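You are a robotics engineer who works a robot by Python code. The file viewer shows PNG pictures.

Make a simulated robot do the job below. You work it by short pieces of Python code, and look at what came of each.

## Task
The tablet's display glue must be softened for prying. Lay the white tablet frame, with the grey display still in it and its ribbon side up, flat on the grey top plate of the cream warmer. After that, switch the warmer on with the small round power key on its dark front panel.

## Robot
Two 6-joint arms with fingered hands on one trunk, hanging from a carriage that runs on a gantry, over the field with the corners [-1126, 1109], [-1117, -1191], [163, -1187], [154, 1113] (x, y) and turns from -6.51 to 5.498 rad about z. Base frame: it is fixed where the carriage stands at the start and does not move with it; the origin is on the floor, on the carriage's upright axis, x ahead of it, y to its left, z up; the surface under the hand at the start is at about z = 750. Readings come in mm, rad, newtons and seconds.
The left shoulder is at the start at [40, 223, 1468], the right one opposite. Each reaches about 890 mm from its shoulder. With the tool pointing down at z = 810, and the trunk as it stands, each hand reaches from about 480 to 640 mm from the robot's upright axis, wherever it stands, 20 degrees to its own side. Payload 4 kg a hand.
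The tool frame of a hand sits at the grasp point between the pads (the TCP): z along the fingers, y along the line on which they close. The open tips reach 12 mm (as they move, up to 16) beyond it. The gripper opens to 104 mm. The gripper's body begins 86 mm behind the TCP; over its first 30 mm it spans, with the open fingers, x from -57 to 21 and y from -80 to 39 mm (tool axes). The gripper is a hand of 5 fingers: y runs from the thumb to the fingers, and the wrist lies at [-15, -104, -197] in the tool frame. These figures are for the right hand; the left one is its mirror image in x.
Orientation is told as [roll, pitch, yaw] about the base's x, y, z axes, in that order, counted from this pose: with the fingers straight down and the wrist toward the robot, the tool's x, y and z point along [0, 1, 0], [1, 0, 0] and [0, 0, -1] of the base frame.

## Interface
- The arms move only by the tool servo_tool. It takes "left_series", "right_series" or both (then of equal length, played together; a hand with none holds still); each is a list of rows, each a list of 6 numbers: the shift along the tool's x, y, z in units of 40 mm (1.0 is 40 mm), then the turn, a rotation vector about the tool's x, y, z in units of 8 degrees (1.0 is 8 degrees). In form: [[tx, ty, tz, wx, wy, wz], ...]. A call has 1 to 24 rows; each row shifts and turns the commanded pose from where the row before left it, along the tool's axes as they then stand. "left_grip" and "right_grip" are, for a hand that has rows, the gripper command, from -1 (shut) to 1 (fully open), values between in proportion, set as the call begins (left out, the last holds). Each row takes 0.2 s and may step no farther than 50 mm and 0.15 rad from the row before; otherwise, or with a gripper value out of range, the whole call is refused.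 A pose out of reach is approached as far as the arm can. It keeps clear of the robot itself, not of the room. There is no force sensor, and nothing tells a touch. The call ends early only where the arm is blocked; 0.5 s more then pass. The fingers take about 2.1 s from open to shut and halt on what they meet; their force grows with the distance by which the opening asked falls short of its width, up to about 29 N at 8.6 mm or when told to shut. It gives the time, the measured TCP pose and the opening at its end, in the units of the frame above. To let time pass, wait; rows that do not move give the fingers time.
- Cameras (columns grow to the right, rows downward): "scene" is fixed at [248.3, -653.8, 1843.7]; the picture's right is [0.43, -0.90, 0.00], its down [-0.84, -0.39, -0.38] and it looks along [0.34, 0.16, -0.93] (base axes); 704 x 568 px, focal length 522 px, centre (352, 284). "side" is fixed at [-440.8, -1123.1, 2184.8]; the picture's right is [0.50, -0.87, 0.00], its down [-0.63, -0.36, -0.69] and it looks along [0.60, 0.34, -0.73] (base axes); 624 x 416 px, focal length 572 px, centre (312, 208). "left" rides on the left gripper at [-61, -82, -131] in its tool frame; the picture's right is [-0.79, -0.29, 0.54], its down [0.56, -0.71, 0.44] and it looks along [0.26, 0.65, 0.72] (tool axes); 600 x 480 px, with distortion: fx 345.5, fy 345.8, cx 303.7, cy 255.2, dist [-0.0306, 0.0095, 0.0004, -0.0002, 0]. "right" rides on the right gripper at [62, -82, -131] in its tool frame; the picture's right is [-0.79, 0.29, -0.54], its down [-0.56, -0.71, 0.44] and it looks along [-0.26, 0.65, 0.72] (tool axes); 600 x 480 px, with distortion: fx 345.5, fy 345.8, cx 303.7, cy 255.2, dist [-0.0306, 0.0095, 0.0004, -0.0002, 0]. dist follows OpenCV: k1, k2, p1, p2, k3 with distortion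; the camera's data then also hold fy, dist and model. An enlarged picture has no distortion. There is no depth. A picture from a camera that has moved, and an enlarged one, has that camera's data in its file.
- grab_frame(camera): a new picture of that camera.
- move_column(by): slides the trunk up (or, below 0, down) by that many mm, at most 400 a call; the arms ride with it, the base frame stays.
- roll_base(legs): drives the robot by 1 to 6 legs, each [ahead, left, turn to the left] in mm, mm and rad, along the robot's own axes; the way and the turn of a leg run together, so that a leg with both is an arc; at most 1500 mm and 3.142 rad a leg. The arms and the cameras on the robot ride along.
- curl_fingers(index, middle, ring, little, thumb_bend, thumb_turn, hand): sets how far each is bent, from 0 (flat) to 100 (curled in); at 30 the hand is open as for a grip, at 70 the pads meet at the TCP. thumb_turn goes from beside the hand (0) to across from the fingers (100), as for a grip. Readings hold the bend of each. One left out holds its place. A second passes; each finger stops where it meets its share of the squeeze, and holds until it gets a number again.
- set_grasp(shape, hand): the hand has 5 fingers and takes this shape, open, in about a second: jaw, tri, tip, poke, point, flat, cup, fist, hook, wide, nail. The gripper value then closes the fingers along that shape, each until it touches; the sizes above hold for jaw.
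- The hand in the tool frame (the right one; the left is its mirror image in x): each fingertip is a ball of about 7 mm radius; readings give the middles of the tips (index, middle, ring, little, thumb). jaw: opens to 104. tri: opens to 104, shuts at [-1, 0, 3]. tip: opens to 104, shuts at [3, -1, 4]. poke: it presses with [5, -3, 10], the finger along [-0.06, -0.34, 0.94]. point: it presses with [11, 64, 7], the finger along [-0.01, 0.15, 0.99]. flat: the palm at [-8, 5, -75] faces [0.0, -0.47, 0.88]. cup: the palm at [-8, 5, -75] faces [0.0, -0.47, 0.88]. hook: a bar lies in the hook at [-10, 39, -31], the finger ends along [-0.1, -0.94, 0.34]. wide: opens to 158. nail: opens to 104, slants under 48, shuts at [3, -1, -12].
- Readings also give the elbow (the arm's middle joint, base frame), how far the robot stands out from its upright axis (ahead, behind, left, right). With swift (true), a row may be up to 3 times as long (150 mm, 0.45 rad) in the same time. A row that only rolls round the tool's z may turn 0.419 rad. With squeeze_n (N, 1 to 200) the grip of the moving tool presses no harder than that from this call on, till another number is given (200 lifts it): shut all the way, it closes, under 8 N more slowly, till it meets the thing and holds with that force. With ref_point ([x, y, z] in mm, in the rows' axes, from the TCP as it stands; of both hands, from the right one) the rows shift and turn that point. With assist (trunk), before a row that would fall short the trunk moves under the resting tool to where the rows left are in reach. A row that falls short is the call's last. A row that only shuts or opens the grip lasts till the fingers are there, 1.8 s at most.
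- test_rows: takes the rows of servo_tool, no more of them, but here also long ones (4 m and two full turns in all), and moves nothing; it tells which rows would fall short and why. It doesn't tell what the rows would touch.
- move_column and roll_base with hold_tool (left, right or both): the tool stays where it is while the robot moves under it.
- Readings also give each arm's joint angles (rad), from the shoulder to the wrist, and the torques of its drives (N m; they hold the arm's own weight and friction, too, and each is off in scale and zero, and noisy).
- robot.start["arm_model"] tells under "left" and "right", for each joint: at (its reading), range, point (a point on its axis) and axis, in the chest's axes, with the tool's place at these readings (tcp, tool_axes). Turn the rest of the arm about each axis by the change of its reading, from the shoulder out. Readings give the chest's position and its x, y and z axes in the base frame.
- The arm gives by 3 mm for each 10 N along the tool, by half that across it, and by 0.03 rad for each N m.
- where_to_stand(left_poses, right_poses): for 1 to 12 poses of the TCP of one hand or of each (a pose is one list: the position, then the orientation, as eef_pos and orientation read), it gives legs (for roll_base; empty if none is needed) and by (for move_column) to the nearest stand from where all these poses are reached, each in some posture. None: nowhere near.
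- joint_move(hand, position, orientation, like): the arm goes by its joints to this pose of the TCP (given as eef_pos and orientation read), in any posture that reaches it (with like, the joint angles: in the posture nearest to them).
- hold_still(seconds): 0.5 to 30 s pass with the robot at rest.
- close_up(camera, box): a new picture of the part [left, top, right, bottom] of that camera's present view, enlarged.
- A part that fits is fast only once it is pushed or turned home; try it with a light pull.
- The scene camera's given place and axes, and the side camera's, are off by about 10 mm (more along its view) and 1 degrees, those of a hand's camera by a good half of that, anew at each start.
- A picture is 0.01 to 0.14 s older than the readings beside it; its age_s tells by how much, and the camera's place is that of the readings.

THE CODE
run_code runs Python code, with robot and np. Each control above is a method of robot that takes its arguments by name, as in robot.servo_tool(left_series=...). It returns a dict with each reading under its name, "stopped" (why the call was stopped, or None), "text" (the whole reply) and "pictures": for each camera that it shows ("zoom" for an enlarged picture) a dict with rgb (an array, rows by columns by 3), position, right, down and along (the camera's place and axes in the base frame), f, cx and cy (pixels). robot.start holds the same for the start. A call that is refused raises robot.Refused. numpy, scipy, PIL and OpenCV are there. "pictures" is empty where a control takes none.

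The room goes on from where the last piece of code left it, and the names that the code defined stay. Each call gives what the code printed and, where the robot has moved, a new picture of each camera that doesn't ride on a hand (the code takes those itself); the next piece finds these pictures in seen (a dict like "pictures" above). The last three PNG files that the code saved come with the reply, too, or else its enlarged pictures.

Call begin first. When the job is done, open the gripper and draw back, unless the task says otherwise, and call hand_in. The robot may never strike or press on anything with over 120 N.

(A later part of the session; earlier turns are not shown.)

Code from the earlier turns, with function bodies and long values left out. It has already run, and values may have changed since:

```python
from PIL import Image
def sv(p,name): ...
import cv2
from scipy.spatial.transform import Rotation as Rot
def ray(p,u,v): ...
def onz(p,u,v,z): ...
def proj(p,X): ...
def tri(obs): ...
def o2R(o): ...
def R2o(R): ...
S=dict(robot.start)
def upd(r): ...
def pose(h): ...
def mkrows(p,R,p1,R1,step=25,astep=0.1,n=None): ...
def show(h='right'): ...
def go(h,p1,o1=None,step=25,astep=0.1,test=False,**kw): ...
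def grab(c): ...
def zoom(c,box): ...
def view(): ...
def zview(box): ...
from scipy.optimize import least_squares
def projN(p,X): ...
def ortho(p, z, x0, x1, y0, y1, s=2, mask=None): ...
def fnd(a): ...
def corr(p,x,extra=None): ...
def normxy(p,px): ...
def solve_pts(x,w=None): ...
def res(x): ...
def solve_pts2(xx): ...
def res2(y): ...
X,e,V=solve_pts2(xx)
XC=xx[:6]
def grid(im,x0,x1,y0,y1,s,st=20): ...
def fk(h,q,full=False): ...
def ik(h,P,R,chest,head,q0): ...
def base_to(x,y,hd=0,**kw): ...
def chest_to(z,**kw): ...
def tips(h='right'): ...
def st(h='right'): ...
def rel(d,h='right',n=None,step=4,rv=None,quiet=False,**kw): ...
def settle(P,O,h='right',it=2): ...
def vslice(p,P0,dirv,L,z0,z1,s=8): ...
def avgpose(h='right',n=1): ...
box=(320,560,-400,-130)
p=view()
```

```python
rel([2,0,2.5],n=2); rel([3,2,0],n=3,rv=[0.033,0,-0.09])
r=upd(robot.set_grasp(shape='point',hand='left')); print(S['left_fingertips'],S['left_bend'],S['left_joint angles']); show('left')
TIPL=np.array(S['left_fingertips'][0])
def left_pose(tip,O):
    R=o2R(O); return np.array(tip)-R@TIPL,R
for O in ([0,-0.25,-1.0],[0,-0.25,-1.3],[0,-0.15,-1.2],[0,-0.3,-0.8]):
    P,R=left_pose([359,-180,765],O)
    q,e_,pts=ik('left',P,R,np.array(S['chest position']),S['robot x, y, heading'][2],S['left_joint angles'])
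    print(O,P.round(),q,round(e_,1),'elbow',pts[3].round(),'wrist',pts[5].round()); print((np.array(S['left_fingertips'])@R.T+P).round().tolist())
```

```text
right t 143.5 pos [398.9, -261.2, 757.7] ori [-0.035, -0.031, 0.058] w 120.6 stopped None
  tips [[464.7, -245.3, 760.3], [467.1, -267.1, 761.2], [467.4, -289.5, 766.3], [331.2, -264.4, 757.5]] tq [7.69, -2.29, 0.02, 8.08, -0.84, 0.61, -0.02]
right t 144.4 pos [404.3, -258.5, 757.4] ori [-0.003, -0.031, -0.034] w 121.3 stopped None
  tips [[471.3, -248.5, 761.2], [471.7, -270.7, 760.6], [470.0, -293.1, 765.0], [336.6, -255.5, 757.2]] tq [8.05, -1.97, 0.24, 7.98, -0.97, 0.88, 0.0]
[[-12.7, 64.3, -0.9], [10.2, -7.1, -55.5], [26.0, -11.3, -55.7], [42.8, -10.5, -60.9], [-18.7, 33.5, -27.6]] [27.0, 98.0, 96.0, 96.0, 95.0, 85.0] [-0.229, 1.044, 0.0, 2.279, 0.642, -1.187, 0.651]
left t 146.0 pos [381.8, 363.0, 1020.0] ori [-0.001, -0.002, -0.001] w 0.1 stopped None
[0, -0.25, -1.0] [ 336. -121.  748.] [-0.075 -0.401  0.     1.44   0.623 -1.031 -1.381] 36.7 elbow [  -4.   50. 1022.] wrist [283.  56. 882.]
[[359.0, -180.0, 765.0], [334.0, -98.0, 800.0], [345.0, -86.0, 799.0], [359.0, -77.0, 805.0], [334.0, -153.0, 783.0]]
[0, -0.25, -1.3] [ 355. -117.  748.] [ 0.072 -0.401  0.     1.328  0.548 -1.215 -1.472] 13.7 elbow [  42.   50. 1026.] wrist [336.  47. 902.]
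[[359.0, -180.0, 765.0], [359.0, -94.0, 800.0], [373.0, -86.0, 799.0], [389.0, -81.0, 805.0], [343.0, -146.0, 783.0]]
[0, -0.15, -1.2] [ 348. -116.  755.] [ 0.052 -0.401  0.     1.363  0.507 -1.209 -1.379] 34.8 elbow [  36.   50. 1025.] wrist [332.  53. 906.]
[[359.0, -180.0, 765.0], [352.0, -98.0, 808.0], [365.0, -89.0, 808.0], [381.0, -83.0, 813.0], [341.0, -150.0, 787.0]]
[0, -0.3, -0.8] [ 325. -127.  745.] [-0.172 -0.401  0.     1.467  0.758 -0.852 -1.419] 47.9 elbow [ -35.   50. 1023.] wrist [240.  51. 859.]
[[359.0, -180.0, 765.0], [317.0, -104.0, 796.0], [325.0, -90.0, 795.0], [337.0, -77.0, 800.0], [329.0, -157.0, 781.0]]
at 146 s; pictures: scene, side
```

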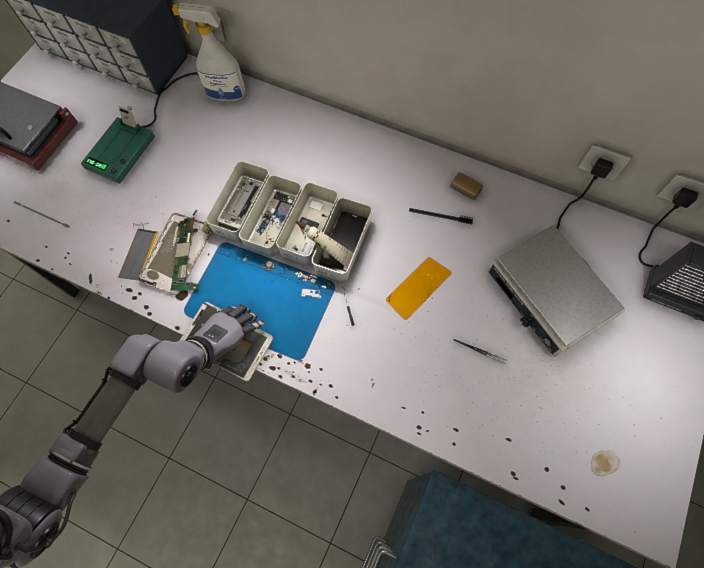

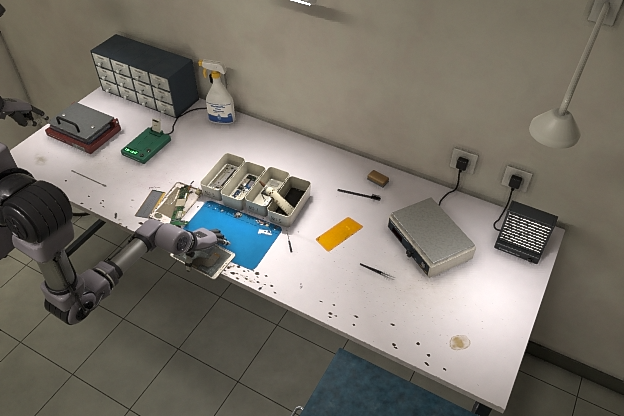

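```python
rel([0,0,20],n=5); rel([0,0,50],n=3)
base_to(-70,-125)
ch=np.array(S['chest position']);hd=S['robot x, y, heading'][2]
for O in ([0,-0.25,-1.3],[0,-0.3,-1.4]):
    P,R=left_pose([359,-180,765],O)
    q,e_,pts=ik('left',P,R,ch,hd,S['left_joint angles'])
    print(O,P.round(),q,round(e_,1),'elbow',pts[3].round(),'wrist',pts[5].round())
q,e_,pts=ik('right',[404,-258,757],o2R([0,-0.06,-0.035]),ch,hd,S['right_joint angles']);print(q,e_,pts[3],pts[5])
go('right',[404,-258,810],[0,-0.05,-0.035])
P,R=left_pose([359,-130,860],[0,-0.28,-1.35]); go('left',P,R,test=True)
```

```text
right t 147.5 pos [402.1, -259.2, 776.8] ori [0.002, -0.029, -0.033] w 121.3 stopped None
  tips [[469.1, -249.1, 780.6], [469.5, -271.3, 779.8], [467.8, -293.8, 784.1], [334.4, -256.3, 776.7]] tq [7.0, -1.46, 0.01, 8.17, -0.78, 0.72, -0.07]
right t 148.6 pos [402.8, -260.9, 827.6] ori [0.002, -0.033, -0.033] w 121.3 stopped None
  tips [[469.8, -250.8, 831.6], [470.2, -273.0, 830.9], [468.5, -295.5, 835.1], [335.1, -258.0, 827.3]] tq [7.82, -1.9, 0.29, 7.71, -0.8, 0.81, 0.0]
base [-72.5, -135.1, 0.005] None
right t 150.1 pos [383.1, -352.6, 826.8] ori [0.002, -0.028, -0.034] w 121.3 stopped None
[0, -0.25, -1.3] [ 355. -117.  748.] [ 0.078 -0.244  0.     1.431  0.641 -1.301 -1.427] 0.0 elbow [  24.    8. 1009.] wrist [329.  32. 913.]
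[0, -0.3, -1.4] [ 361. -118.  745.] [ 0.147 -0.2    0.     1.329  0.751 -1.345 -1.519] 0.0 elbow [  48.   23. 1010.] wrist [349.  41. 903.]
[-0.05  -0.368  0.     1.461 -0.45  -0.716  0.121] 1.6362151512085049e-13 [ -16.291 -231.153 1017.456] [ 287.489 -268.898  947.575]
right t 151.4 pos [384.4, -346.1, 827.2] ori [0.002, -0.028, -0.034] w 121.3 stopped None
every row is in reach
left fingertips at the last pose, as now bent (base frame): [[360.0, -128.0, 859.0], [362.0, -41.0, 895.0], [377.0, -36.0, 898.0], [392.0, -29.0, 903.0], [346.0, -92.0, 876.0]]
at 151 s; pictures: scene, side
```

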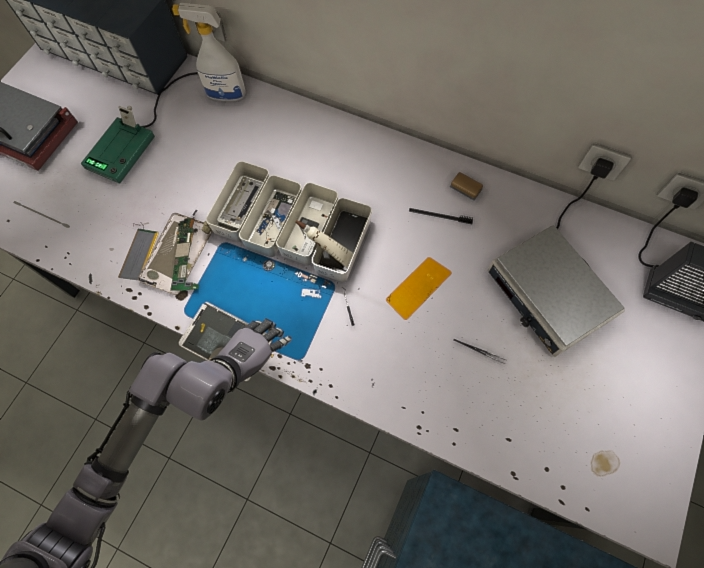

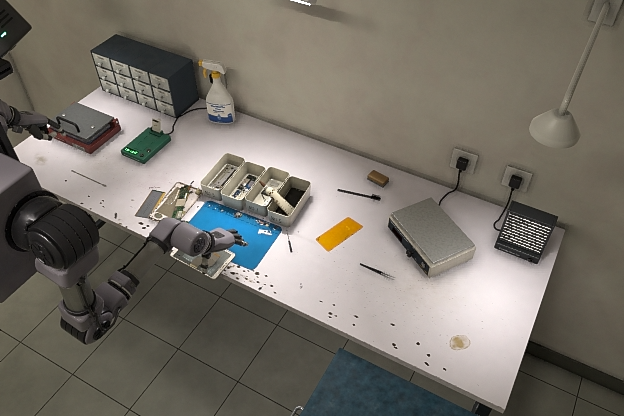

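```python
print(S['text'][:600]); print(S['right_joint angles'])
t=go('right',[404,-258,810],[0,-0.05,-0.035],test=True)
for O in ([0,-0.28,-1.35],[0,-0.4,-1.57],[0,-0.5,-1.7]):
    P,R=left_pose([359,-180,765],O); t=go('left',P,R,test=True)
```

```text
time: 151.4
left_eef_pos: [361.4, 269.6, 1020.5]
left_orientation: [-0.001, -0.002, -0.001]
left_gripper_width: 95.8
left_shape: point
left_bend: [29.0, 100.0, 100.0, 100.0, 98.0, 88.0]
left_fingertips: [[-11.2, 61.9, -0.1], [10.1, -8.0, -57.7], [26.5, -9.3, -62.5], [42.3, -10.8, -67.6], [-17.5, 30.7, -27.6]]
left_joint angles: [-0.229, 1.044, 0.0, 2.279, 0.642, -1.187, 0.649]
left_joint torques: [6.7, 10.94, -0.5, 5.27, -1.08, 0.78, -0.02]
left_elbow: [-41.3, 390.8, 1164.2]
right_eef_pos: [384.4, -346.1, 827.2]
right_orientation: [0.002, -0.028, -0.034]
right_gripper_width: 121.3
right_shape:
[-0.098, -0.202, 0.0, 1.834, -0.188, -1.056, -0.021]
right hand would fall short: row 1, 2, 3, 4 (row 1: the arm would meet the robot's body; short by 23.0 mm and 0.0 rad; the last pose is in reach with the trunk moved by 200.0 mm; with assist the robot looks for a place from which the rows are in reach)
right fingertips at the last pose, as now bent (base frame): [[472.0, -248.0, 814.0], [473.0, -270.0, 813.0], [471.0, -292.0, 817.0], [465.0, -316.0, 836.0], [337.0, -256.0, 808.0]]
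left hand would fall short: row 19 (row 19: the arm would meet the robot's body; short by 18.0 mm and 0.052 rad; another posture of the arm reaches the last pose; with assist the robot looks for a place from which the rows are in reach)
left fingertips at the last pose, as now bent (base frame): [[360.0, -178.0, 763.0], [362.0, -91.0, 800.0], [377.0, -86.0, 803.0], [392.0, -79.0, 807.0], [345.0, -142.0, 781.0]]
every row is in reach
left fingertips at the last pose, as now bent (base frame): [[360.0, -179.0, 764.0], [381.0, -91.0, 789.0], [397.0, -88.0, 793.0], [413.0, -84.0, 796.0], [354.0, -139.0, 776.0]]
every row is in reach
left fingertips at the last pose, as now bent (base frame): [[360.0, -179.0, 764.0], [393.0, -92.0, 781.0], [409.0, -92.0, 784.0], [425.0, -90.0, 787.0], [360.0, -138.0, 772.0]]
at 151 s; pictures: scene, side
```

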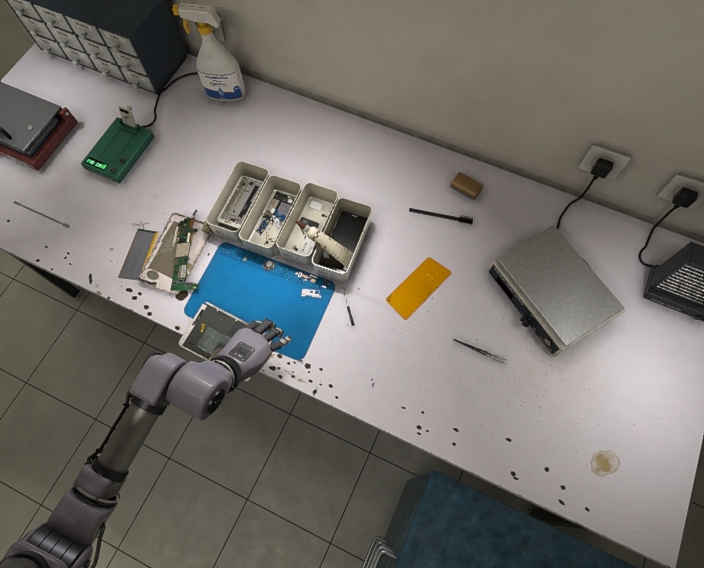

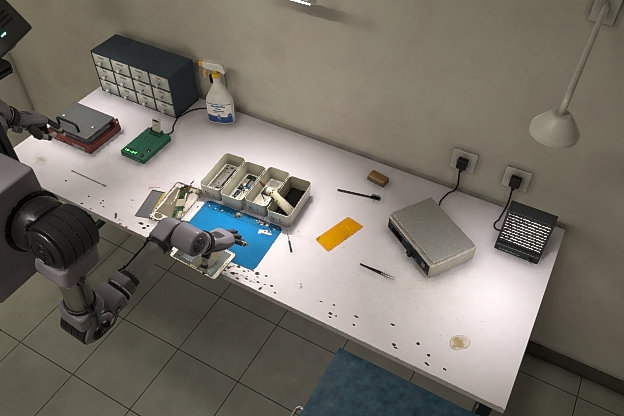

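```python
out=[]
for bx in (-180,-130,-80):
  for by in (-120,-100,-80):
    for cz in (1340,1400,1450):
        ch=np.array([bx,by,cz],float)
        qr,er,_=ik('right',[404,-258,757],o2R([0,-0.06,-0.035]),ch,0,S['right_joint angles'])
        qr2,er2,_=ik('right',[404,-258,810],o2R([0,-0.06,-0.035]),ch,0,S['right_joint angles'])
        for O in ([0,-0.35,-1.5],[0,-0.35,-1.75]):
            P,R=left_pose([359,-180,765],O)
            ql,el,_=ik('left',P,R,ch,0,[0.147,-0.2,0,1.329,0.751,-1.345,-1.519])
            if max(er,el,er2)<0.5 and min(qr[3],ql[3])>0.45: out.append((round(min(qr[1],qr2[1],ql[1]),3),bx,by,cz,O,qr.round(2),ql.round(2)))
out.sort(key=lambda x:-x[0])
for o in out[:12]: print(o)
```

```text
(np.float64(-0.239), -80, -80, 1400, [0, -0.35, -1.5], array([ 0.02, -0.2 ,  0.  ,  1.23, -0.34, -0.56,  0.19]), array([ 0.47, -0.21,  0.  ,  0.59,  0.93, -1.1 , -1.88]))
(np.float64(-0.248), -130, -80, 1340, [0, -0.35, -1.5], array([ 0.12, -0.22,  0.  ,  1.32, -0.3 , -0.74,  0.13]), array([ 0.5 , -0.22,  0.  ,  0.76,  0.85, -1.22, -1.7 ]))
(np.float64(-0.285), -80, -100, 1400, [0, -0.35, -1.5], array([ 0.02, -0.24,  0.  ,  1.2 , -0.41, -0.54,  0.23]), array([ 0.44, -0.18,  0.  ,  0.65,  0.94, -1.14, -1.87]))
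(np.float64(-0.286), -80, -80, 1340, [0, -0.35, -1.5], array([-0.03, -0.24,  0.  ,  1.49, -0.3 , -0.76,  0.08]), array([ 0.28, -0.26,  0.  ,  1.1 ,  0.77, -1.32, -1.62]))
(np.float64(-0.286), -80, -80, 1340, [0, -0.35, -1.75], array([-0.03, -0.24,  0.  ,  1.49, -0.3 , -0.76,  0.08]), array([ 0.55, -0.23,  0.  ,  0.66,  0.81, -1.38, -1.85]))
(np.float64(-0.296), -130, -100, 1340, [0, -0.35, -1.5], array([ 0.13, -0.26,  0.  ,  1.3 , -0.36, -0.73,  0.16]), array([ 0.49, -0.19,  0.  ,  0.8 ,  0.87, -1.25, -1.7 ]))
(np.float64(-0.329), -80, -120, 1400, [0, -0.35, -1.5], array([ 0.03, -0.28,  0.  ,  1.18, -0.49, -0.53,  0.28]), array([ 0.43, -0.15,  0.  ,  0.69,  0.95, -1.18, -1.86]))
(np.float64(-0.341), -80, -100, 1340, [0, -0.35, -1.5], array([-0.02, -0.29,  0.  ,  1.47, -0.35, -0.75,  0.09]), array([ 0.27, -0.22,  0.  ,  1.13,  0.8 , -1.34, -1.62]))
(np.float64(-0.341), -80, -100, 1340, [0, -0.35, -1.75], array([-0.02, -0.29,  0.  ,  1.47, -0.35, -0.75,  0.09]), array([ 0.53, -0.2 ,  0.  ,  0.72,  0.83, -1.42, -1.84]))
(np.float64(-0.342), -130, -120, 1340, [0, -0.35, -1.5], array([ 0.13, -0.3 ,  0.  ,  1.27, -0.42, -0.71,  0.19]), array([ 0.47, -0.16,  0.  ,  0.83,  0.89, -1.28, -1.7 ]))
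(np.float64(-0.394), -80, -120, 1340, [0, -0.35, -1.5], array([-0.02, -0.34,  0.  ,  1.44, -0.41, -0.73,  0.11]), array([ 0.26, -0.18,  0.  ,  1.15,  0.84, -1.37, -1.62]))
(np.float64(-0.394), -80, -120, 1340, [0, -0.35, -1.75], array([-0.02, -0.34,  0.  ,  1.44, -0.41, -0.73,  0.11]), array([ 0.51, -0.17,  0.  ,  0.76,  0.85, -1.45, -1.84]))
at 151 s; pictures: none, as the robot has not moved
```

```python
out=[]
def marg(q): return q[1]+0.2+0.15*max(0,q[0]-0.1)
qr0=np.array([0.3,-0.2,0,1.3,-0.3,-0.8,0.1]);ql0=np.array([0.5,-0.2,0,1.0,0.8,-1.3,-1.6])
for hd in (-0.3,-0.15,0):
 for back in (470,540,600):
  for lat in (-10,10,30,50):
    for cz in (1180,1260,1340):
        c_=np.array([330,-110,0])+Rot.from_euler('z',hd).apply([-back,lat,0]); ch=np.array([c_[0],c_[1],cz])
        qr,er,_=ik('right',[404,-258,770],o2R([0,-0.06,-0.035]),ch,hd,qr0)
        if er>0.5: continue
        O=[0,-0.42,-1.5]
        P,R=left_pose([359,-177,765],O)
        ql,el,_=ik('left',P,R,ch,hd,ql0)
        if el<0.5 and min(qr[3],ql[3])>0.5 and abs(ql[5])<1.85: out.append((round(float(min(marg(qr),marg(ql))),3),ch.round().tolist(),hd,qr.round(2),ql.round(2)))
out.sort(key=lambda x:-x[0])
for o in out[:12]: print(o)
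```

```text
(0.101, [-259.0, 9.0, 1180.0], -0.15, array([ 0.65, -0.18,  0.  ,  1.12, -0.12, -1.07, -0.04]), array([ 0.82, -0.19,  0.  ,  0.7 ,  0.92, -1.23, -1.43]))
(0.094, [-256.0, 29.0, 1180.0], -0.15, array([ 0.65, -0.14,  0.  ,  1.13, -0.08, -1.08, -0.06]), array([ 0.85, -0.22,  0.  ,  0.64,  0.91, -1.19, -1.43]))
(0.093, [-240.0, 77.0, 1180.0], -0.3, array([ 0.74, -0.2 ,  0.  ,  0.96, -0.04, -1.02, -0.17]), array([ 0.66, -0.17,  0.  ,  0.99,  0.85, -1.21, -1.26]))
(0.076, [-234.0, 96.0, 1180.0], -0.3, array([ 0.74, -0.17,  0.  ,  0.98,  0.  , -1.03, -0.2 ]), array([ 0.67, -0.21,  0.  ,  0.96,  0.82, -1.18, -1.25]))
(0.063, [-262.0, -10.0, 1180.0], -0.15, array([ 0.65, -0.22,  0.  ,  1.1 , -0.17, -1.06, -0.02]), array([ 0.81, -0.16,  0.  ,  0.74,  0.94, -1.27, -1.42]))
(0.06, [-246.0, 58.0, 1180.0], -0.3, array([ 0.75, -0.24,  0.  ,  0.94, -0.08, -1.  , -0.15]), array([ 0.66, -0.14,  0.  ,  1.01,  0.88, -1.23, -1.26]))
(0.056, [-199.0, 0.0, 1260.0], -0.15, array([ 0.43, -0.19,  0.  ,  1.22, -0.14, -0.95, -0.06]), array([ 0.61, -0.19,  0.  ,  0.81,  0.92, -1.2 , -1.52]))
(0.055, [-196.0, 20.0, 1260.0], -0.15, array([ 0.43, -0.15,  0.  ,  1.24, -0.09, -0.97, -0.08]), array([ 0.63, -0.22,  0.  ,  0.77,  0.9 , -1.16, -1.52]))
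(0.046, [-177.0, 78.0, 1260.0], -0.3, array([ 0.51, -0.18,  0.  ,  1.12, -0.01, -0.94, -0.23]), array([ 0.49, -0.21,  0.  ,  1.02,  0.85, -1.12, -1.38]))
(0.045, [-183.0, 59.0, 1260.0], -0.3, array([ 0.51, -0.22,  0.  ,  1.1 , -0.05, -0.93, -0.21]), array([ 0.48, -0.18,  0.  ,  1.04,  0.88, -1.15, -1.38]))
(0.044, [-228.0, 115.0, 1180.0], -0.3, array([ 0.74, -0.13,  0.  ,  1.  ,  0.05, -1.05, -0.22]), array([ 0.69, -0.24,  0.  ,  0.92,  0.8 , -1.15, -1.25]))
(0.035, [-127.0, 10.0, 1340.0], -0.15, array([ 0.22, -0.16,  0.  ,  1.28, -0.09, -0.8 , -0.1 ]), array([ 0.47, -0.22,  0.  ,  0.77,  0.95, -1.09, -1.68]))
at 151 s; pictures: none, as the robot has not moved
```

```python
p,R=pose('right'); go('right',p+[30,-20,140])
base_to(-225,5,-0.15); chest_to(1220); show(); show('left')
t=go('right',[404,-258,820],[0,-0.05,-0.035],test=True)
OL=[0,-0.42,-1.5]
P,R=left_pose([359,-177,765],OL); t=go('left',P,R,test=True)
```

```text
right t 151.9 pos [383.7, -345.0, 828.8] ori [0.002, -0.028, -0.034] w 121.3 stopped None
base [-212.4, 21.0, -0.154] None
right t 153.7 pos [206.2, -263.5, 828.6] ori [0.002, -0.031, -0.191] w 121.3 stopped None
chest [-210.2, 20.4, 1220.9] None
right t 155.8 pos [204.8, -263.7, 709.1] ori [0.002, -0.031, -0.191] w 121.3 stopped None
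left t 155.8 pos [280.4, 349.6, 901.4] ori [-0.002, -0.002, -0.162] w 95.8 stopped None
right hand would fall short: row 1, 2, 5 (row 1: the arm would meet the robot's body; short by 22.0 mm and 0.017 rad; another posture of the arm reaches the last pose; with assist the robot looks for a place from which the rows are in reach)
right fingertips at the last pose, as now bent (base frame): [[472.0, -248.0, 824.0], [472.0, -270.0, 823.0], [470.0, -292.0, 827.0], [464.0, -316.0, 846.0], [337.0, -255.0, 819.0]]
every row is in reach
left fingertips at the last pose, as now bent (base frame): [[362.0, -177.0, 762.0], [376.0, -87.0, 786.0], [392.0, -83.0, 789.0], [407.0, -78.0, 793.0], [353.0, -137.0, 773.0]]
at 156 s; pictures: scene, side
```

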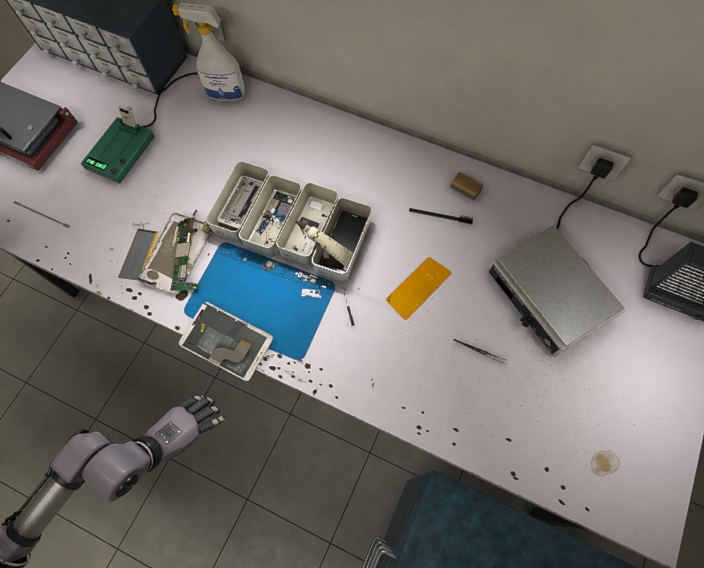

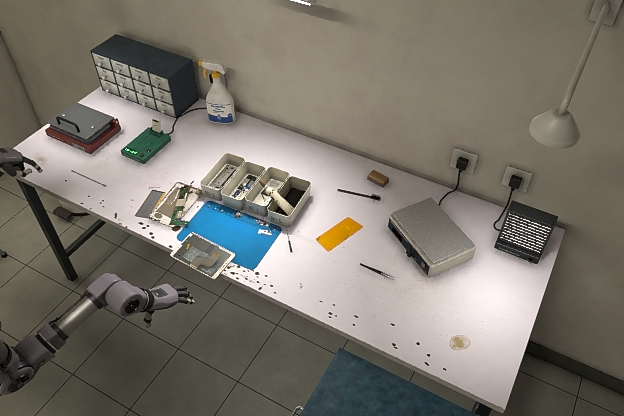

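```python
_go=go
def go(h,p1,o1=None,step=25,astep=0.1,test=False,tol=8,**kw):
    r=_go(h,p1,o1,step,astep,test,**kw)
    if not test and np.linalg.norm(np.array(S[h+'_eef_pos'])-np.array(p1))>tol:
        print(r['text'][-500:]); raise RuntimeError('fell short')
    return r
go('right',[205,-330,715],[0,-0.03,-0.19])
go('right',[230,-350,850],[0,-0.03,-0.1])
go('right',[380,-300,840],[0,-0.05,-0.035])
t=go('right',[404,-258,820],[0,-0.05,-0.035],test=True)
t=go('right',[404,-258,757],[0,-0.07,-0.035],test=True)
upd(robot.hold_still(seconds=0.6)); p=view(); sv(p,'b.png'); print(S['right_joint angles'])
Image.fromarray(grid(ortho(corr(p,XC),757,*box,3)[0],*box,3)).save('a.png')
```

```text
right t 157.5 pos [204.5, -330.0, 712.7] ori [0.002, -0.031, -0.191] w 121.3 stopped None
right t 159.2 pos [231.2, -349.5, 851.5] ori [0.001, -0.027, -0.1] w 121.3 stopped None
right t 161.1 pos [379.3, -298.0, 838.9] ori [-0.003, -0.054, -0.033] w 121.3 stopped None
every row is in reach
right fingertips at the last pose, as now bent (base frame): [[472.0, -250.0, 826.0], [472.0, -272.0, 825.0], [470.0, -294.0, 829.0], [464.0, -318.0, 848.0], [337.0, -257.0, 820.0]]
every row is in reach
right fingertips at the last pose, as now bent (base frame): [[472.0, -250.0, 764.0], [472.0, -272.0, 763.0], [470.0, -294.0, 767.0], [464.0, -318.0, 786.0], [337.0, -257.0, 756.0]]
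[0.482, -0.087, 0.0, 1.525, -0.009, -1.312, -0.112]
at 162 s; pictures: scene, side, b.png, a.png
```

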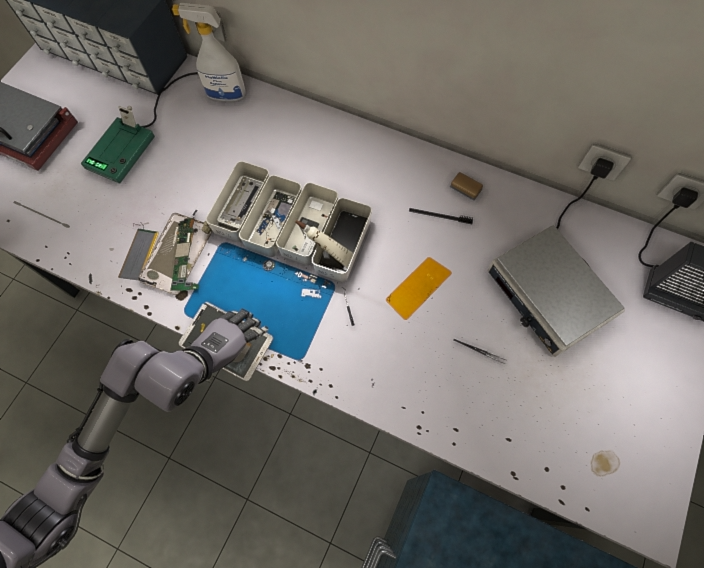

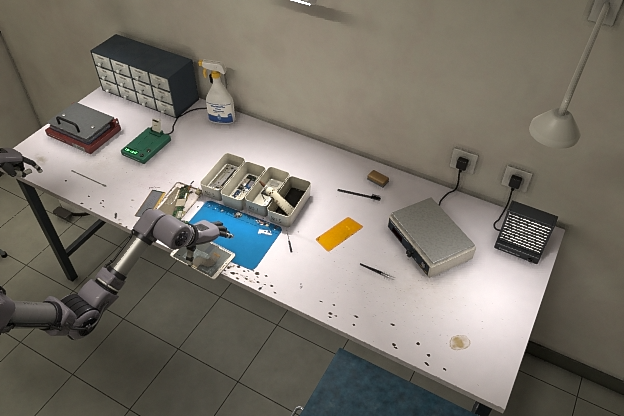

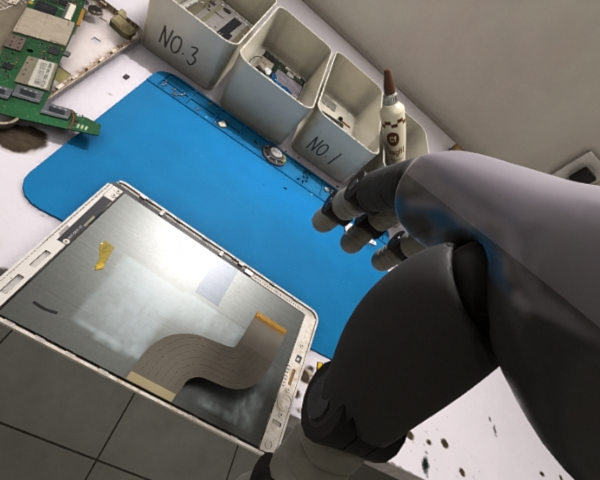

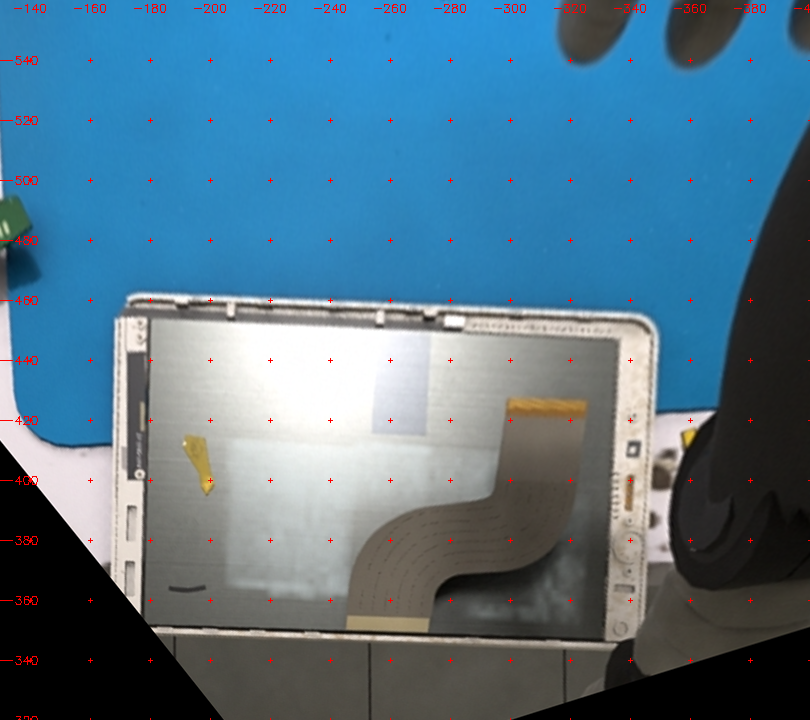

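```python
TIPL=np.array(S['left_fingertips'][0]); print(TIPL)
P,R=left_pose([340,-60,880],OL); go('left',P,R)
P,R=left_pose([357,-178,795],OL); go('left',P,R,step=15); upd(robot.hold_still(seconds=0.6)); st('left')
sv(view(),'a.png'); sv(grab('left'),'b.png'); sv(zoom('side',[120,170,260,290]),'c.png')
```

```text
[-11.2  61.9  -0.1]
left t 165.1 pos [348.1, -4.5, 854.5] ori [0.0, -0.417, -1.503] w 95.8 stopped None
left t 167.5 pos [365.5, -117.5, 770.9] ori [0.002, -0.426, -1.501] w 95.8 stopped None
  tips [[358.1, -174.5, 796.6], [373.1, -85.7, 820.3], [389.2, -81.4, 824.1], [348.9, -135.2, 808.8]] tq [16.87, -5.18, -0.33, 8.69, 0.57, 0.45, 0.0]
at 168 s; pictures: scene, side, a.png, b.png, c.png
```

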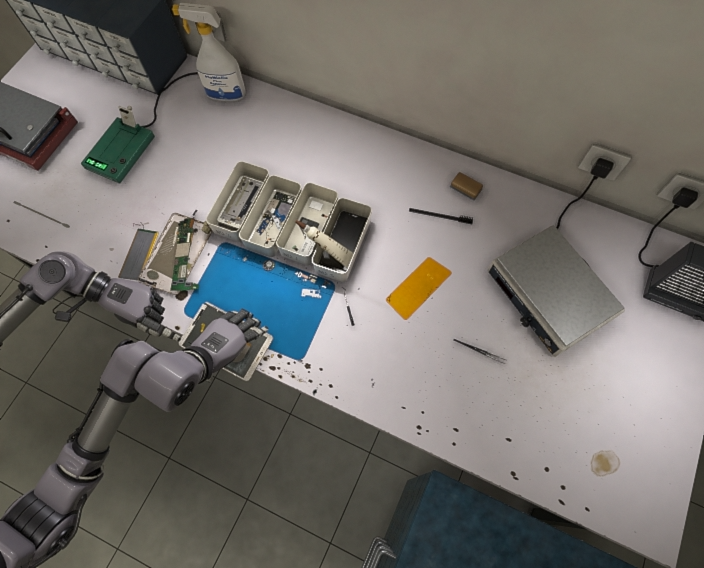

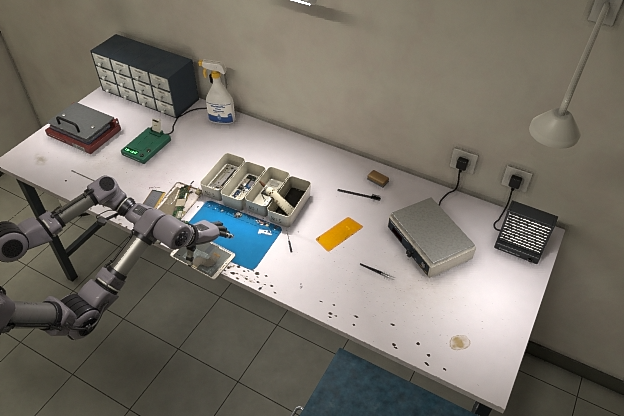

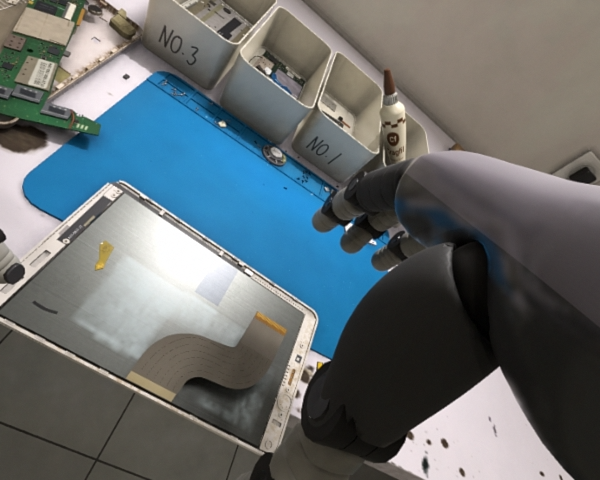

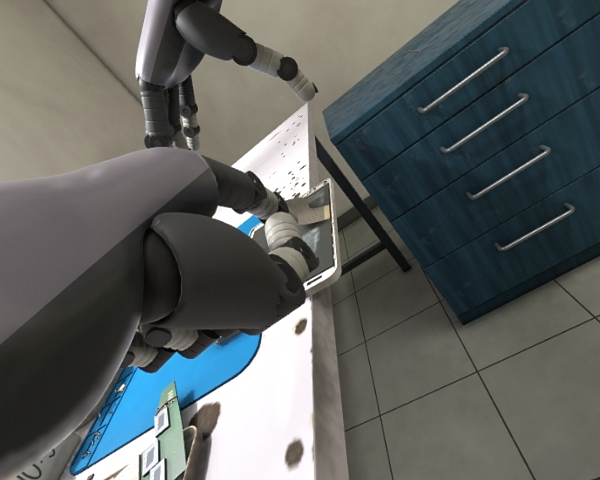

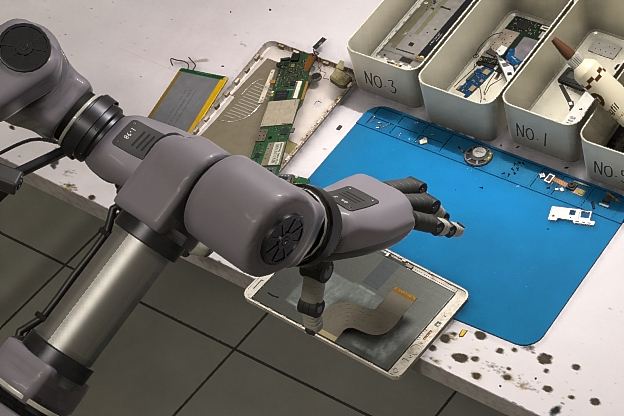

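```python
OR=[0.02,-0.06,-0.038]
go('right',[403.5,-255,800],OR,right_grip=0.55,step=15); go('right',[403.5,-255,768],OR,step=8); st()
d=np.array([358,-180,770])-tips('left')[0]; rel(d,'left',n=5)
upd(robot.hold_still(seconds=0.6)); st('left')
pA=view(); sv(pA,'a.png'); sv(grab('left'),'b.png')
```

```text
right t 169.4 pos [404.5, -253.8, 798.3] ori [0.02, -0.058, -0.035] w 123.3 stopped None
right t 170.6 pos [404.3, -257.2, 769.8] ori [0.02, -0.057, -0.036] w 123.3 stopped None
  tips [[473.2, -247.1, 776.0], [471.5, -269.5, 774.6], [470.2, -291.9, 778.2], [335.4, -255.2, 769.3]] tq [17.46, -2.09, 0.0, 8.47, -0.69, 0.85, -0.09]
left t 171.9 pos [364.7, -126.8, 745.9] ori [0.003, -0.426, -1.501] w 95.8 stopped None
  tips [[357.5, -183.8, 771.5], [372.4, -95.0, 795.2], [388.6, -90.7, 799.0], [348.3, -144.6, 783.7]] tq [16.5, -5.24, -0.34, 8.44, 0.48, 0.28, 0.07]
  tips [[357.2, -183.7, 771.4], [372.2, -94.9, 795.1], [388.3, -90.6, 798.9], [348.0, -144.4, 783.6]] tq [17.02, -4.98, -0.55, 8.12, 0.56, 0.35, 0.01]
at 173 s; pictures: scene, side, a.png, b.png
```

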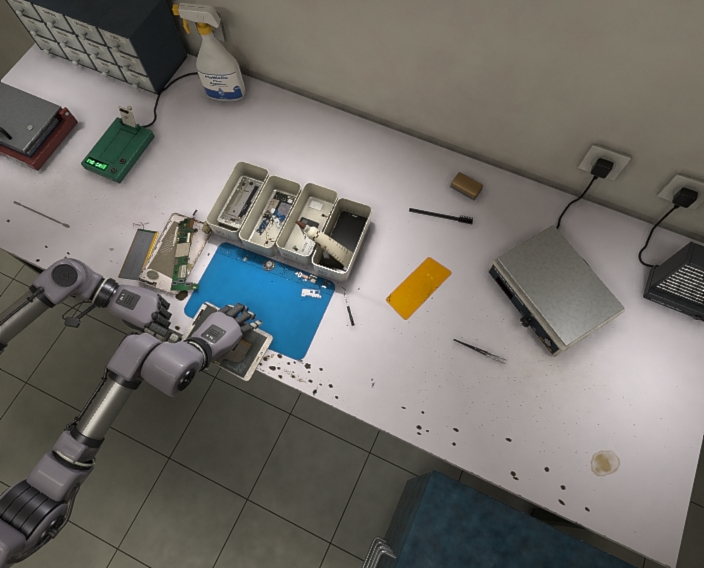

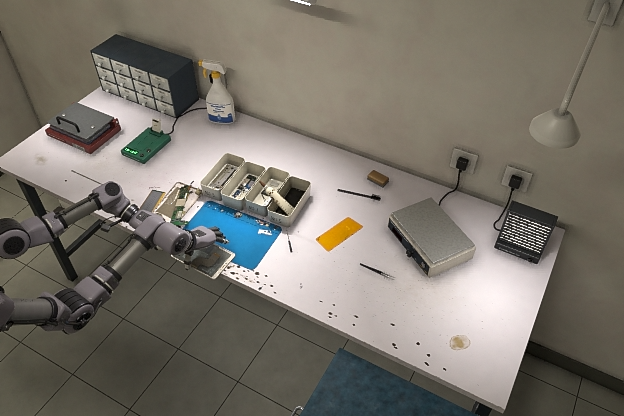

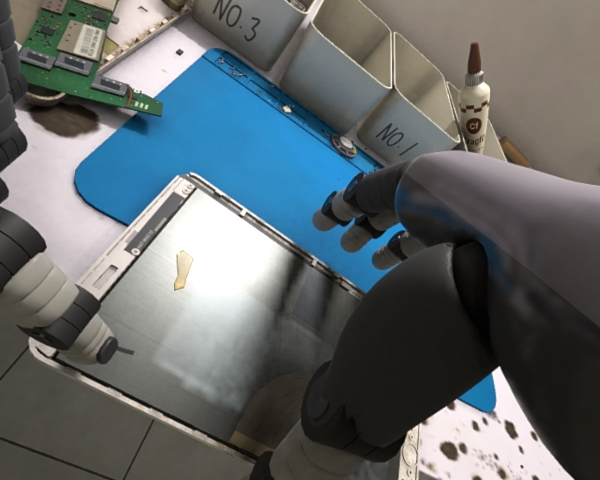

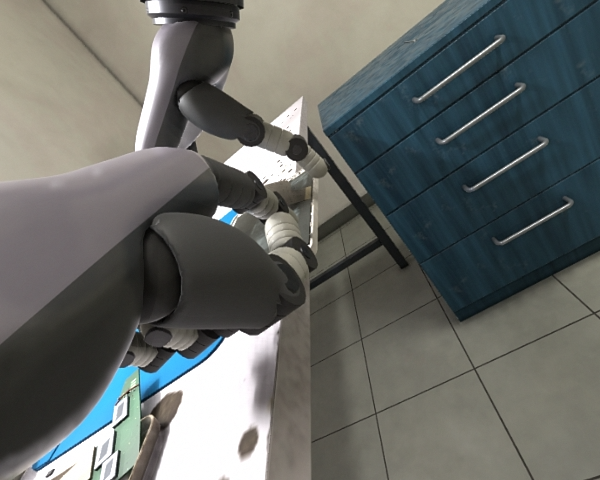

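```python
def track(p0,p1,X,hw=11,sr=22):
    u=proj(corr(p0,XC),X); u0,v0=np.round(u).astype(int)
    g0=cv2.cvtColor(p0['rgb'],cv2.COLOR_RGB2GRAY).astype(np.float32);g1=cv2.cvtColor(p1['rgb'],cv2.COLOR_RGB2GRAY).astype(np.float32)
    T=g0[v0-hw:v0+hw+1,u0-hw:u0+hw+1];I=g1[v0-hw-sr:v0+hw+sr+1,u0-hw-sr:u0+hw+sr+1]
    T=cv2.resize(T,None,fx=4,fy=4,interpolation=cv2.INTER_CUBIC);I=cv2.resize(I,None,fx=4,fy=4,interpolation=cv2.INTER_CUBIC)
    m=cv2.matchTemplate(I,T,cv2.TM_CCOEFF_NORMED);_,sc_,_,l=cv2.minMaxLoc(m)
    d=np.array(l)/4-sr
    J=proj(corr(p0,XC),np.array(X)+[0,0,1])-u
    return d,round(float(d@J/(J@J)),1),round(sc_,2)
rel([1.5,8.5,-3],'left',n=3)
for k in range(10):
    rel([0,0,-1],'left',n=1,quiet=True)
    p=grab('right'); t1=track(pA,p,[456,-257,758.5]);t2=track(pA,p,[455,-175,758.5])
    print(k,tips('left')[0],t1,t2,S['left_joint torques'][:4])
    if t1[1]>2.0: break
sv(p,'a.png'); sv(grab('left'),'b.png'); sv(zoom('side',[150,215,250,295]),'c.png')
```

```text
left t 173.5 pos [364.1, -116.6, 741.7] ori [0.003, -0.426, -1.501] w 95.8 stopped None
  tips [[356.9, -173.6, 767.3], [371.8, -84.8, 791.0], [388.0, -80.5, 794.8], [347.7, -134.4, 779.5]] tq [16.81, -4.12, -0.83, 8.46, 0.53, 0.3, 0.05]
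0 [ 356.9 -174.9  766.6] (array([-0.25,  0.  ]), -0.2, 0.99) (array([-0.25,  0.  ]), -0.1, 1.0) [17.23, -4.38, -0.47, 8.28]
1 [ 358.2 -173.6  764.4] (array([0.  , 0.25]), -0.1, 0.99) (array([-0.25,  0.25]), -0.2, 0.99) [16.85, -5.1, -0.69, 8.58]
2 [ 357.8 -174.   764. ] (array([-0.25,  0.  ]), -0.2, 0.99) (array([-0.25,  0.  ]), -0.1, 0.99) [17.58, -4.09, -0.58, 8.17]
3 [ 360.5 -174.3  762.9] (array([-0.25,  0.25]), -0.3, 0.99) (array([-0.5 ,  0.25]), -0.3, 0.99) [16.67, -4.55, -0.53, 8.42]
4 [ 358.  -172.2  758.9] (array([0., 0.]), 0.0, 0.99) (array([-0.25,  0.  ]), -0.1, 0.99) [17.65, -4.23, -0.47, 8.07]
5 [ 358.7 -175.6  761.3] (array([ 0.5 , -0.25]), 0.4, 0.99) (array([ 0.25, -0.25]), 0.2, 0.99) [17.4, -5.0, -0.71, 7.96]
6 [ 359.3 -175.2  760.2] (array([ 0.5 , -0.25]), 0.4, 0.99) (array([ 0.25, -0.25]), 0.2, 0.99) [17.4, -4.15, -0.24, 7.68]
7 [ 357.7 -176.3  760.7] (array([0.75, 0.  ]), 0.5, 0.99) (array([0.75, 0.25]), 0.1, 0.99) [15.92, -4.36, -0.59, 7.71]
8 [ 357.9 -175.6  761. ] (array([ 0.75, -0.5 ]), 0.7, 0.98) (array([ 0.  , -0.75]), 0.5, 0.99) [16.53, -3.75, -0.75, 7.2]
9 [ 357.7 -174.   757.1] (array([11.5 , -7.25]), 10.7, 0.84) (array([  6.5 , -13.25]), 10.9, 0.86) [15.69, -4.43, -0.65, 7.05]
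at 179 s; pictures: scene, side, a.png, b.png, c.png
```

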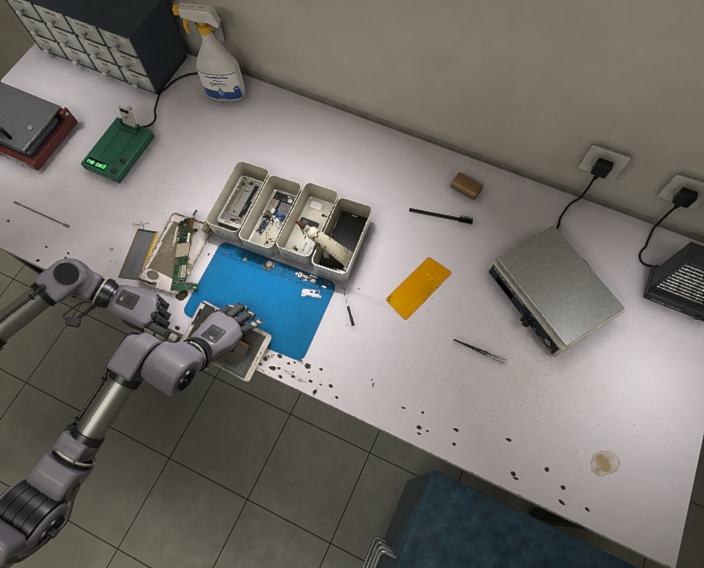

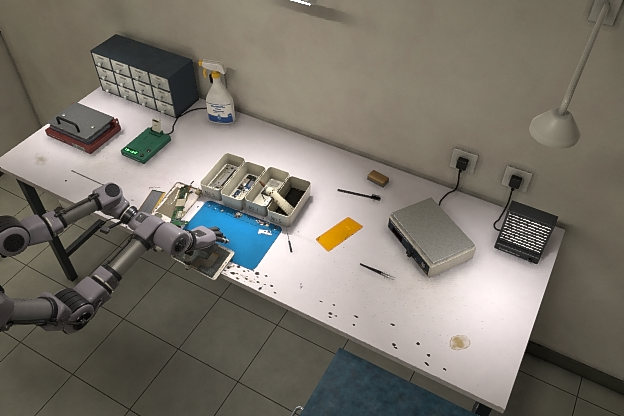

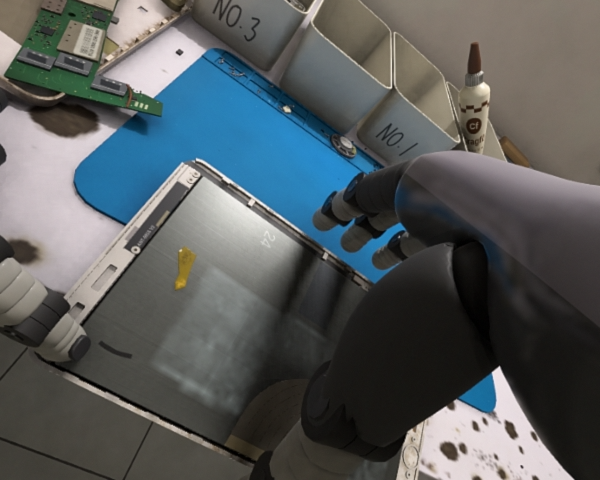

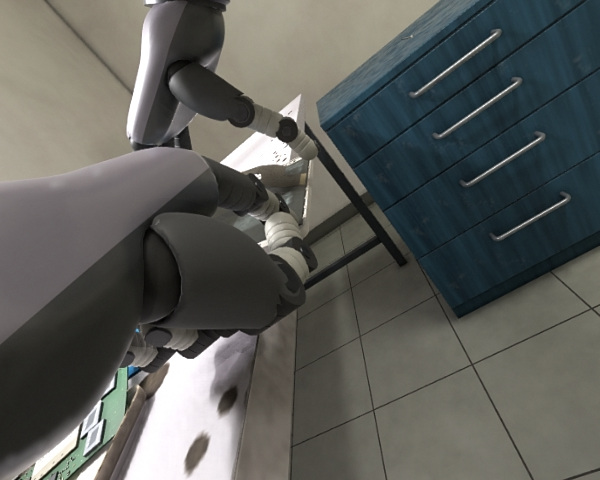

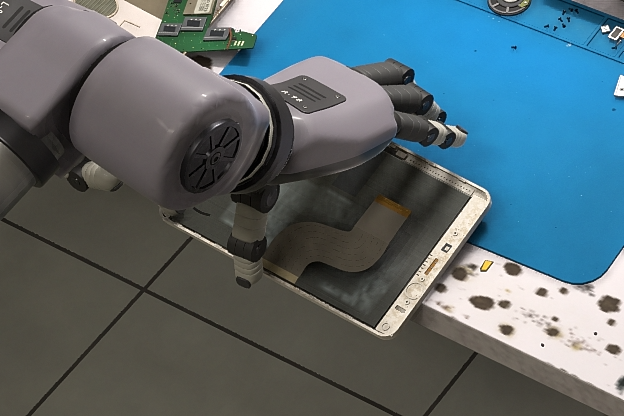

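```python
upd(robot.hold_still(seconds=0.5)); pB=view()
# tablet frame from earlier flat views: centre (484.7,-265.7), top at z=0
def tab_pose(th,cx,cy,yaw):
    # bottom face rests on bench edge (x=375,z=749.5); centre of top face
    R=Rot.from_euler('y',-th).as_matrix()@Rot.from_euler('z',yaw).as_matrix()
    c=np.array([375,0,749.5])+Rot.from_euler('y',-th).apply([cx-375,cy,6.0])
    return c,R
def tab_ortho(p,c,R,s=3.5):
    xs=62-np.arange(int(124*s))/s; ys=97-np.arange(int(194*s))/s
    X_,Y_=np.meshgrid(xs,ys,indexing='ij')
    uv=np.nan_to_num(projN(p,np.stack([X_,Y_,0*X_],-1)@R.T+c),nan=-10).astype(np.float32)
    return cv2.remap(p['rgb'],uv[...,0],uv[...,1],cv2.INTER_CUBIC),uv
TREF,_=tab_ortho(V[3],np.array([484.7,-265.7,757.2]),np.eye(3))
def hp(im):
    g=cv2.cvtColor(im,cv2.COLOR_RGB2GRAY).astype(np.float32); g=np.log(g+20); return cv2.GaussianBlur(g,(0,0),1.2)-cv2.GaussianBlur(g,(0,0),7)
FE=[(50,53),(50,3),(49,-14),(46,83),(0,62),(-40,64),(-48,10),(12,83),(-18,84),(36,36)]
def tab_obs(p,c,R,s=3.5,hw=24,sr=20):
    im,uv=tab_ortho(p,c,R); A=np.pad(hp(TREF),60);B=np.pad(hp(im),60);o=[]
    for fx,fy in FE:
        v0=int(round((62-fx)*s))+60;u0=int(round((97-fy)*s))+60
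        m=cv2.matchTemplate(B[v0-hw-sr:v0+hw+sr+1,u0-hw-sr:u0+hw+sr+1],A[v0-hw:v0+hw+1,u0-hw:u0+hw+1],cv2.TM_CCOEFF_NORMED)
        _,sc_,_,l=cv2.minMaxLoc(m)
        vv,uu=v0-60+l[1]-sr,u0-60+l[0]-sr
        if sc_>0.5 and 0<=vv<uv.shape[0] and 0<=uu<uv.shape[1]: o.append((np.array([62-(v0-60)/s,97-(u0-60)/s,0]),uv[vv,uu],sc_))
    return o,im
def fit_edge(p,x0):
    x=np.array(x0,float)
    for it in range(3):
        o,im=tab_obs(p,*tab_pose(*x))
        def f(x):
            c,R=tab_pose(*x); return np.concatenate([proj(p,R@a_+c)-b_ for a_,b_,_ in o])
        s=least_squares(f,x,loss='soft_l1',f_scale=0.7,x_scale=[.01,1,1,.01]);x=s.x
    print(x,len(o),np.abs(s.fun).round(1)); return x,im
xa,ima=fit_edge(corr(pA,XC),[0.03,403.5,-257.5,-0.038])
xb,imb=fit_edge(corr(pB,XC),[0.17,403.5,-257.5,-0.038])
Image.fromarray(np.hstack([TREF,imb])).save('a.png')
TC,TR=tab_pose(*xb); print(TC,'far top',TC+TR@[55.5,0,0],'near top',TC+TR@[-55.5,0,0]); st()
```

```text
[   0.049  402.424 -256.72    -0.05 ] 7 [ 0.2  0.   1.3  0.6  0.4  0.9  2.1  0.8 12.2  7.5  0.1  0.2  0.4  0.4]
[   0.159  402.573 -257.      -0.045] 9 [ 0.4  0.4  1.   0.4  0.3  0.5  1.6  0.8  0.6  0.2 12.5  6.4  0.4  0.2  0.1  0.2  0.1  0.2]
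[ 401.272 -257.     759.798] far top [ 456.014 -259.502  768.594] near top [ 346.531 -254.499  751.003]
  tips [[473.4, -247.3, 776.1], [471.7, -269.7, 774.7], [470.4, -292.1, 778.3], [335.6, -255.4, 769.4]] tq [18.04, -2.21, 0.07, 7.91, -0.7, 0.82, 0.0]
at 180 s; pictures: scene, side, a.png
```

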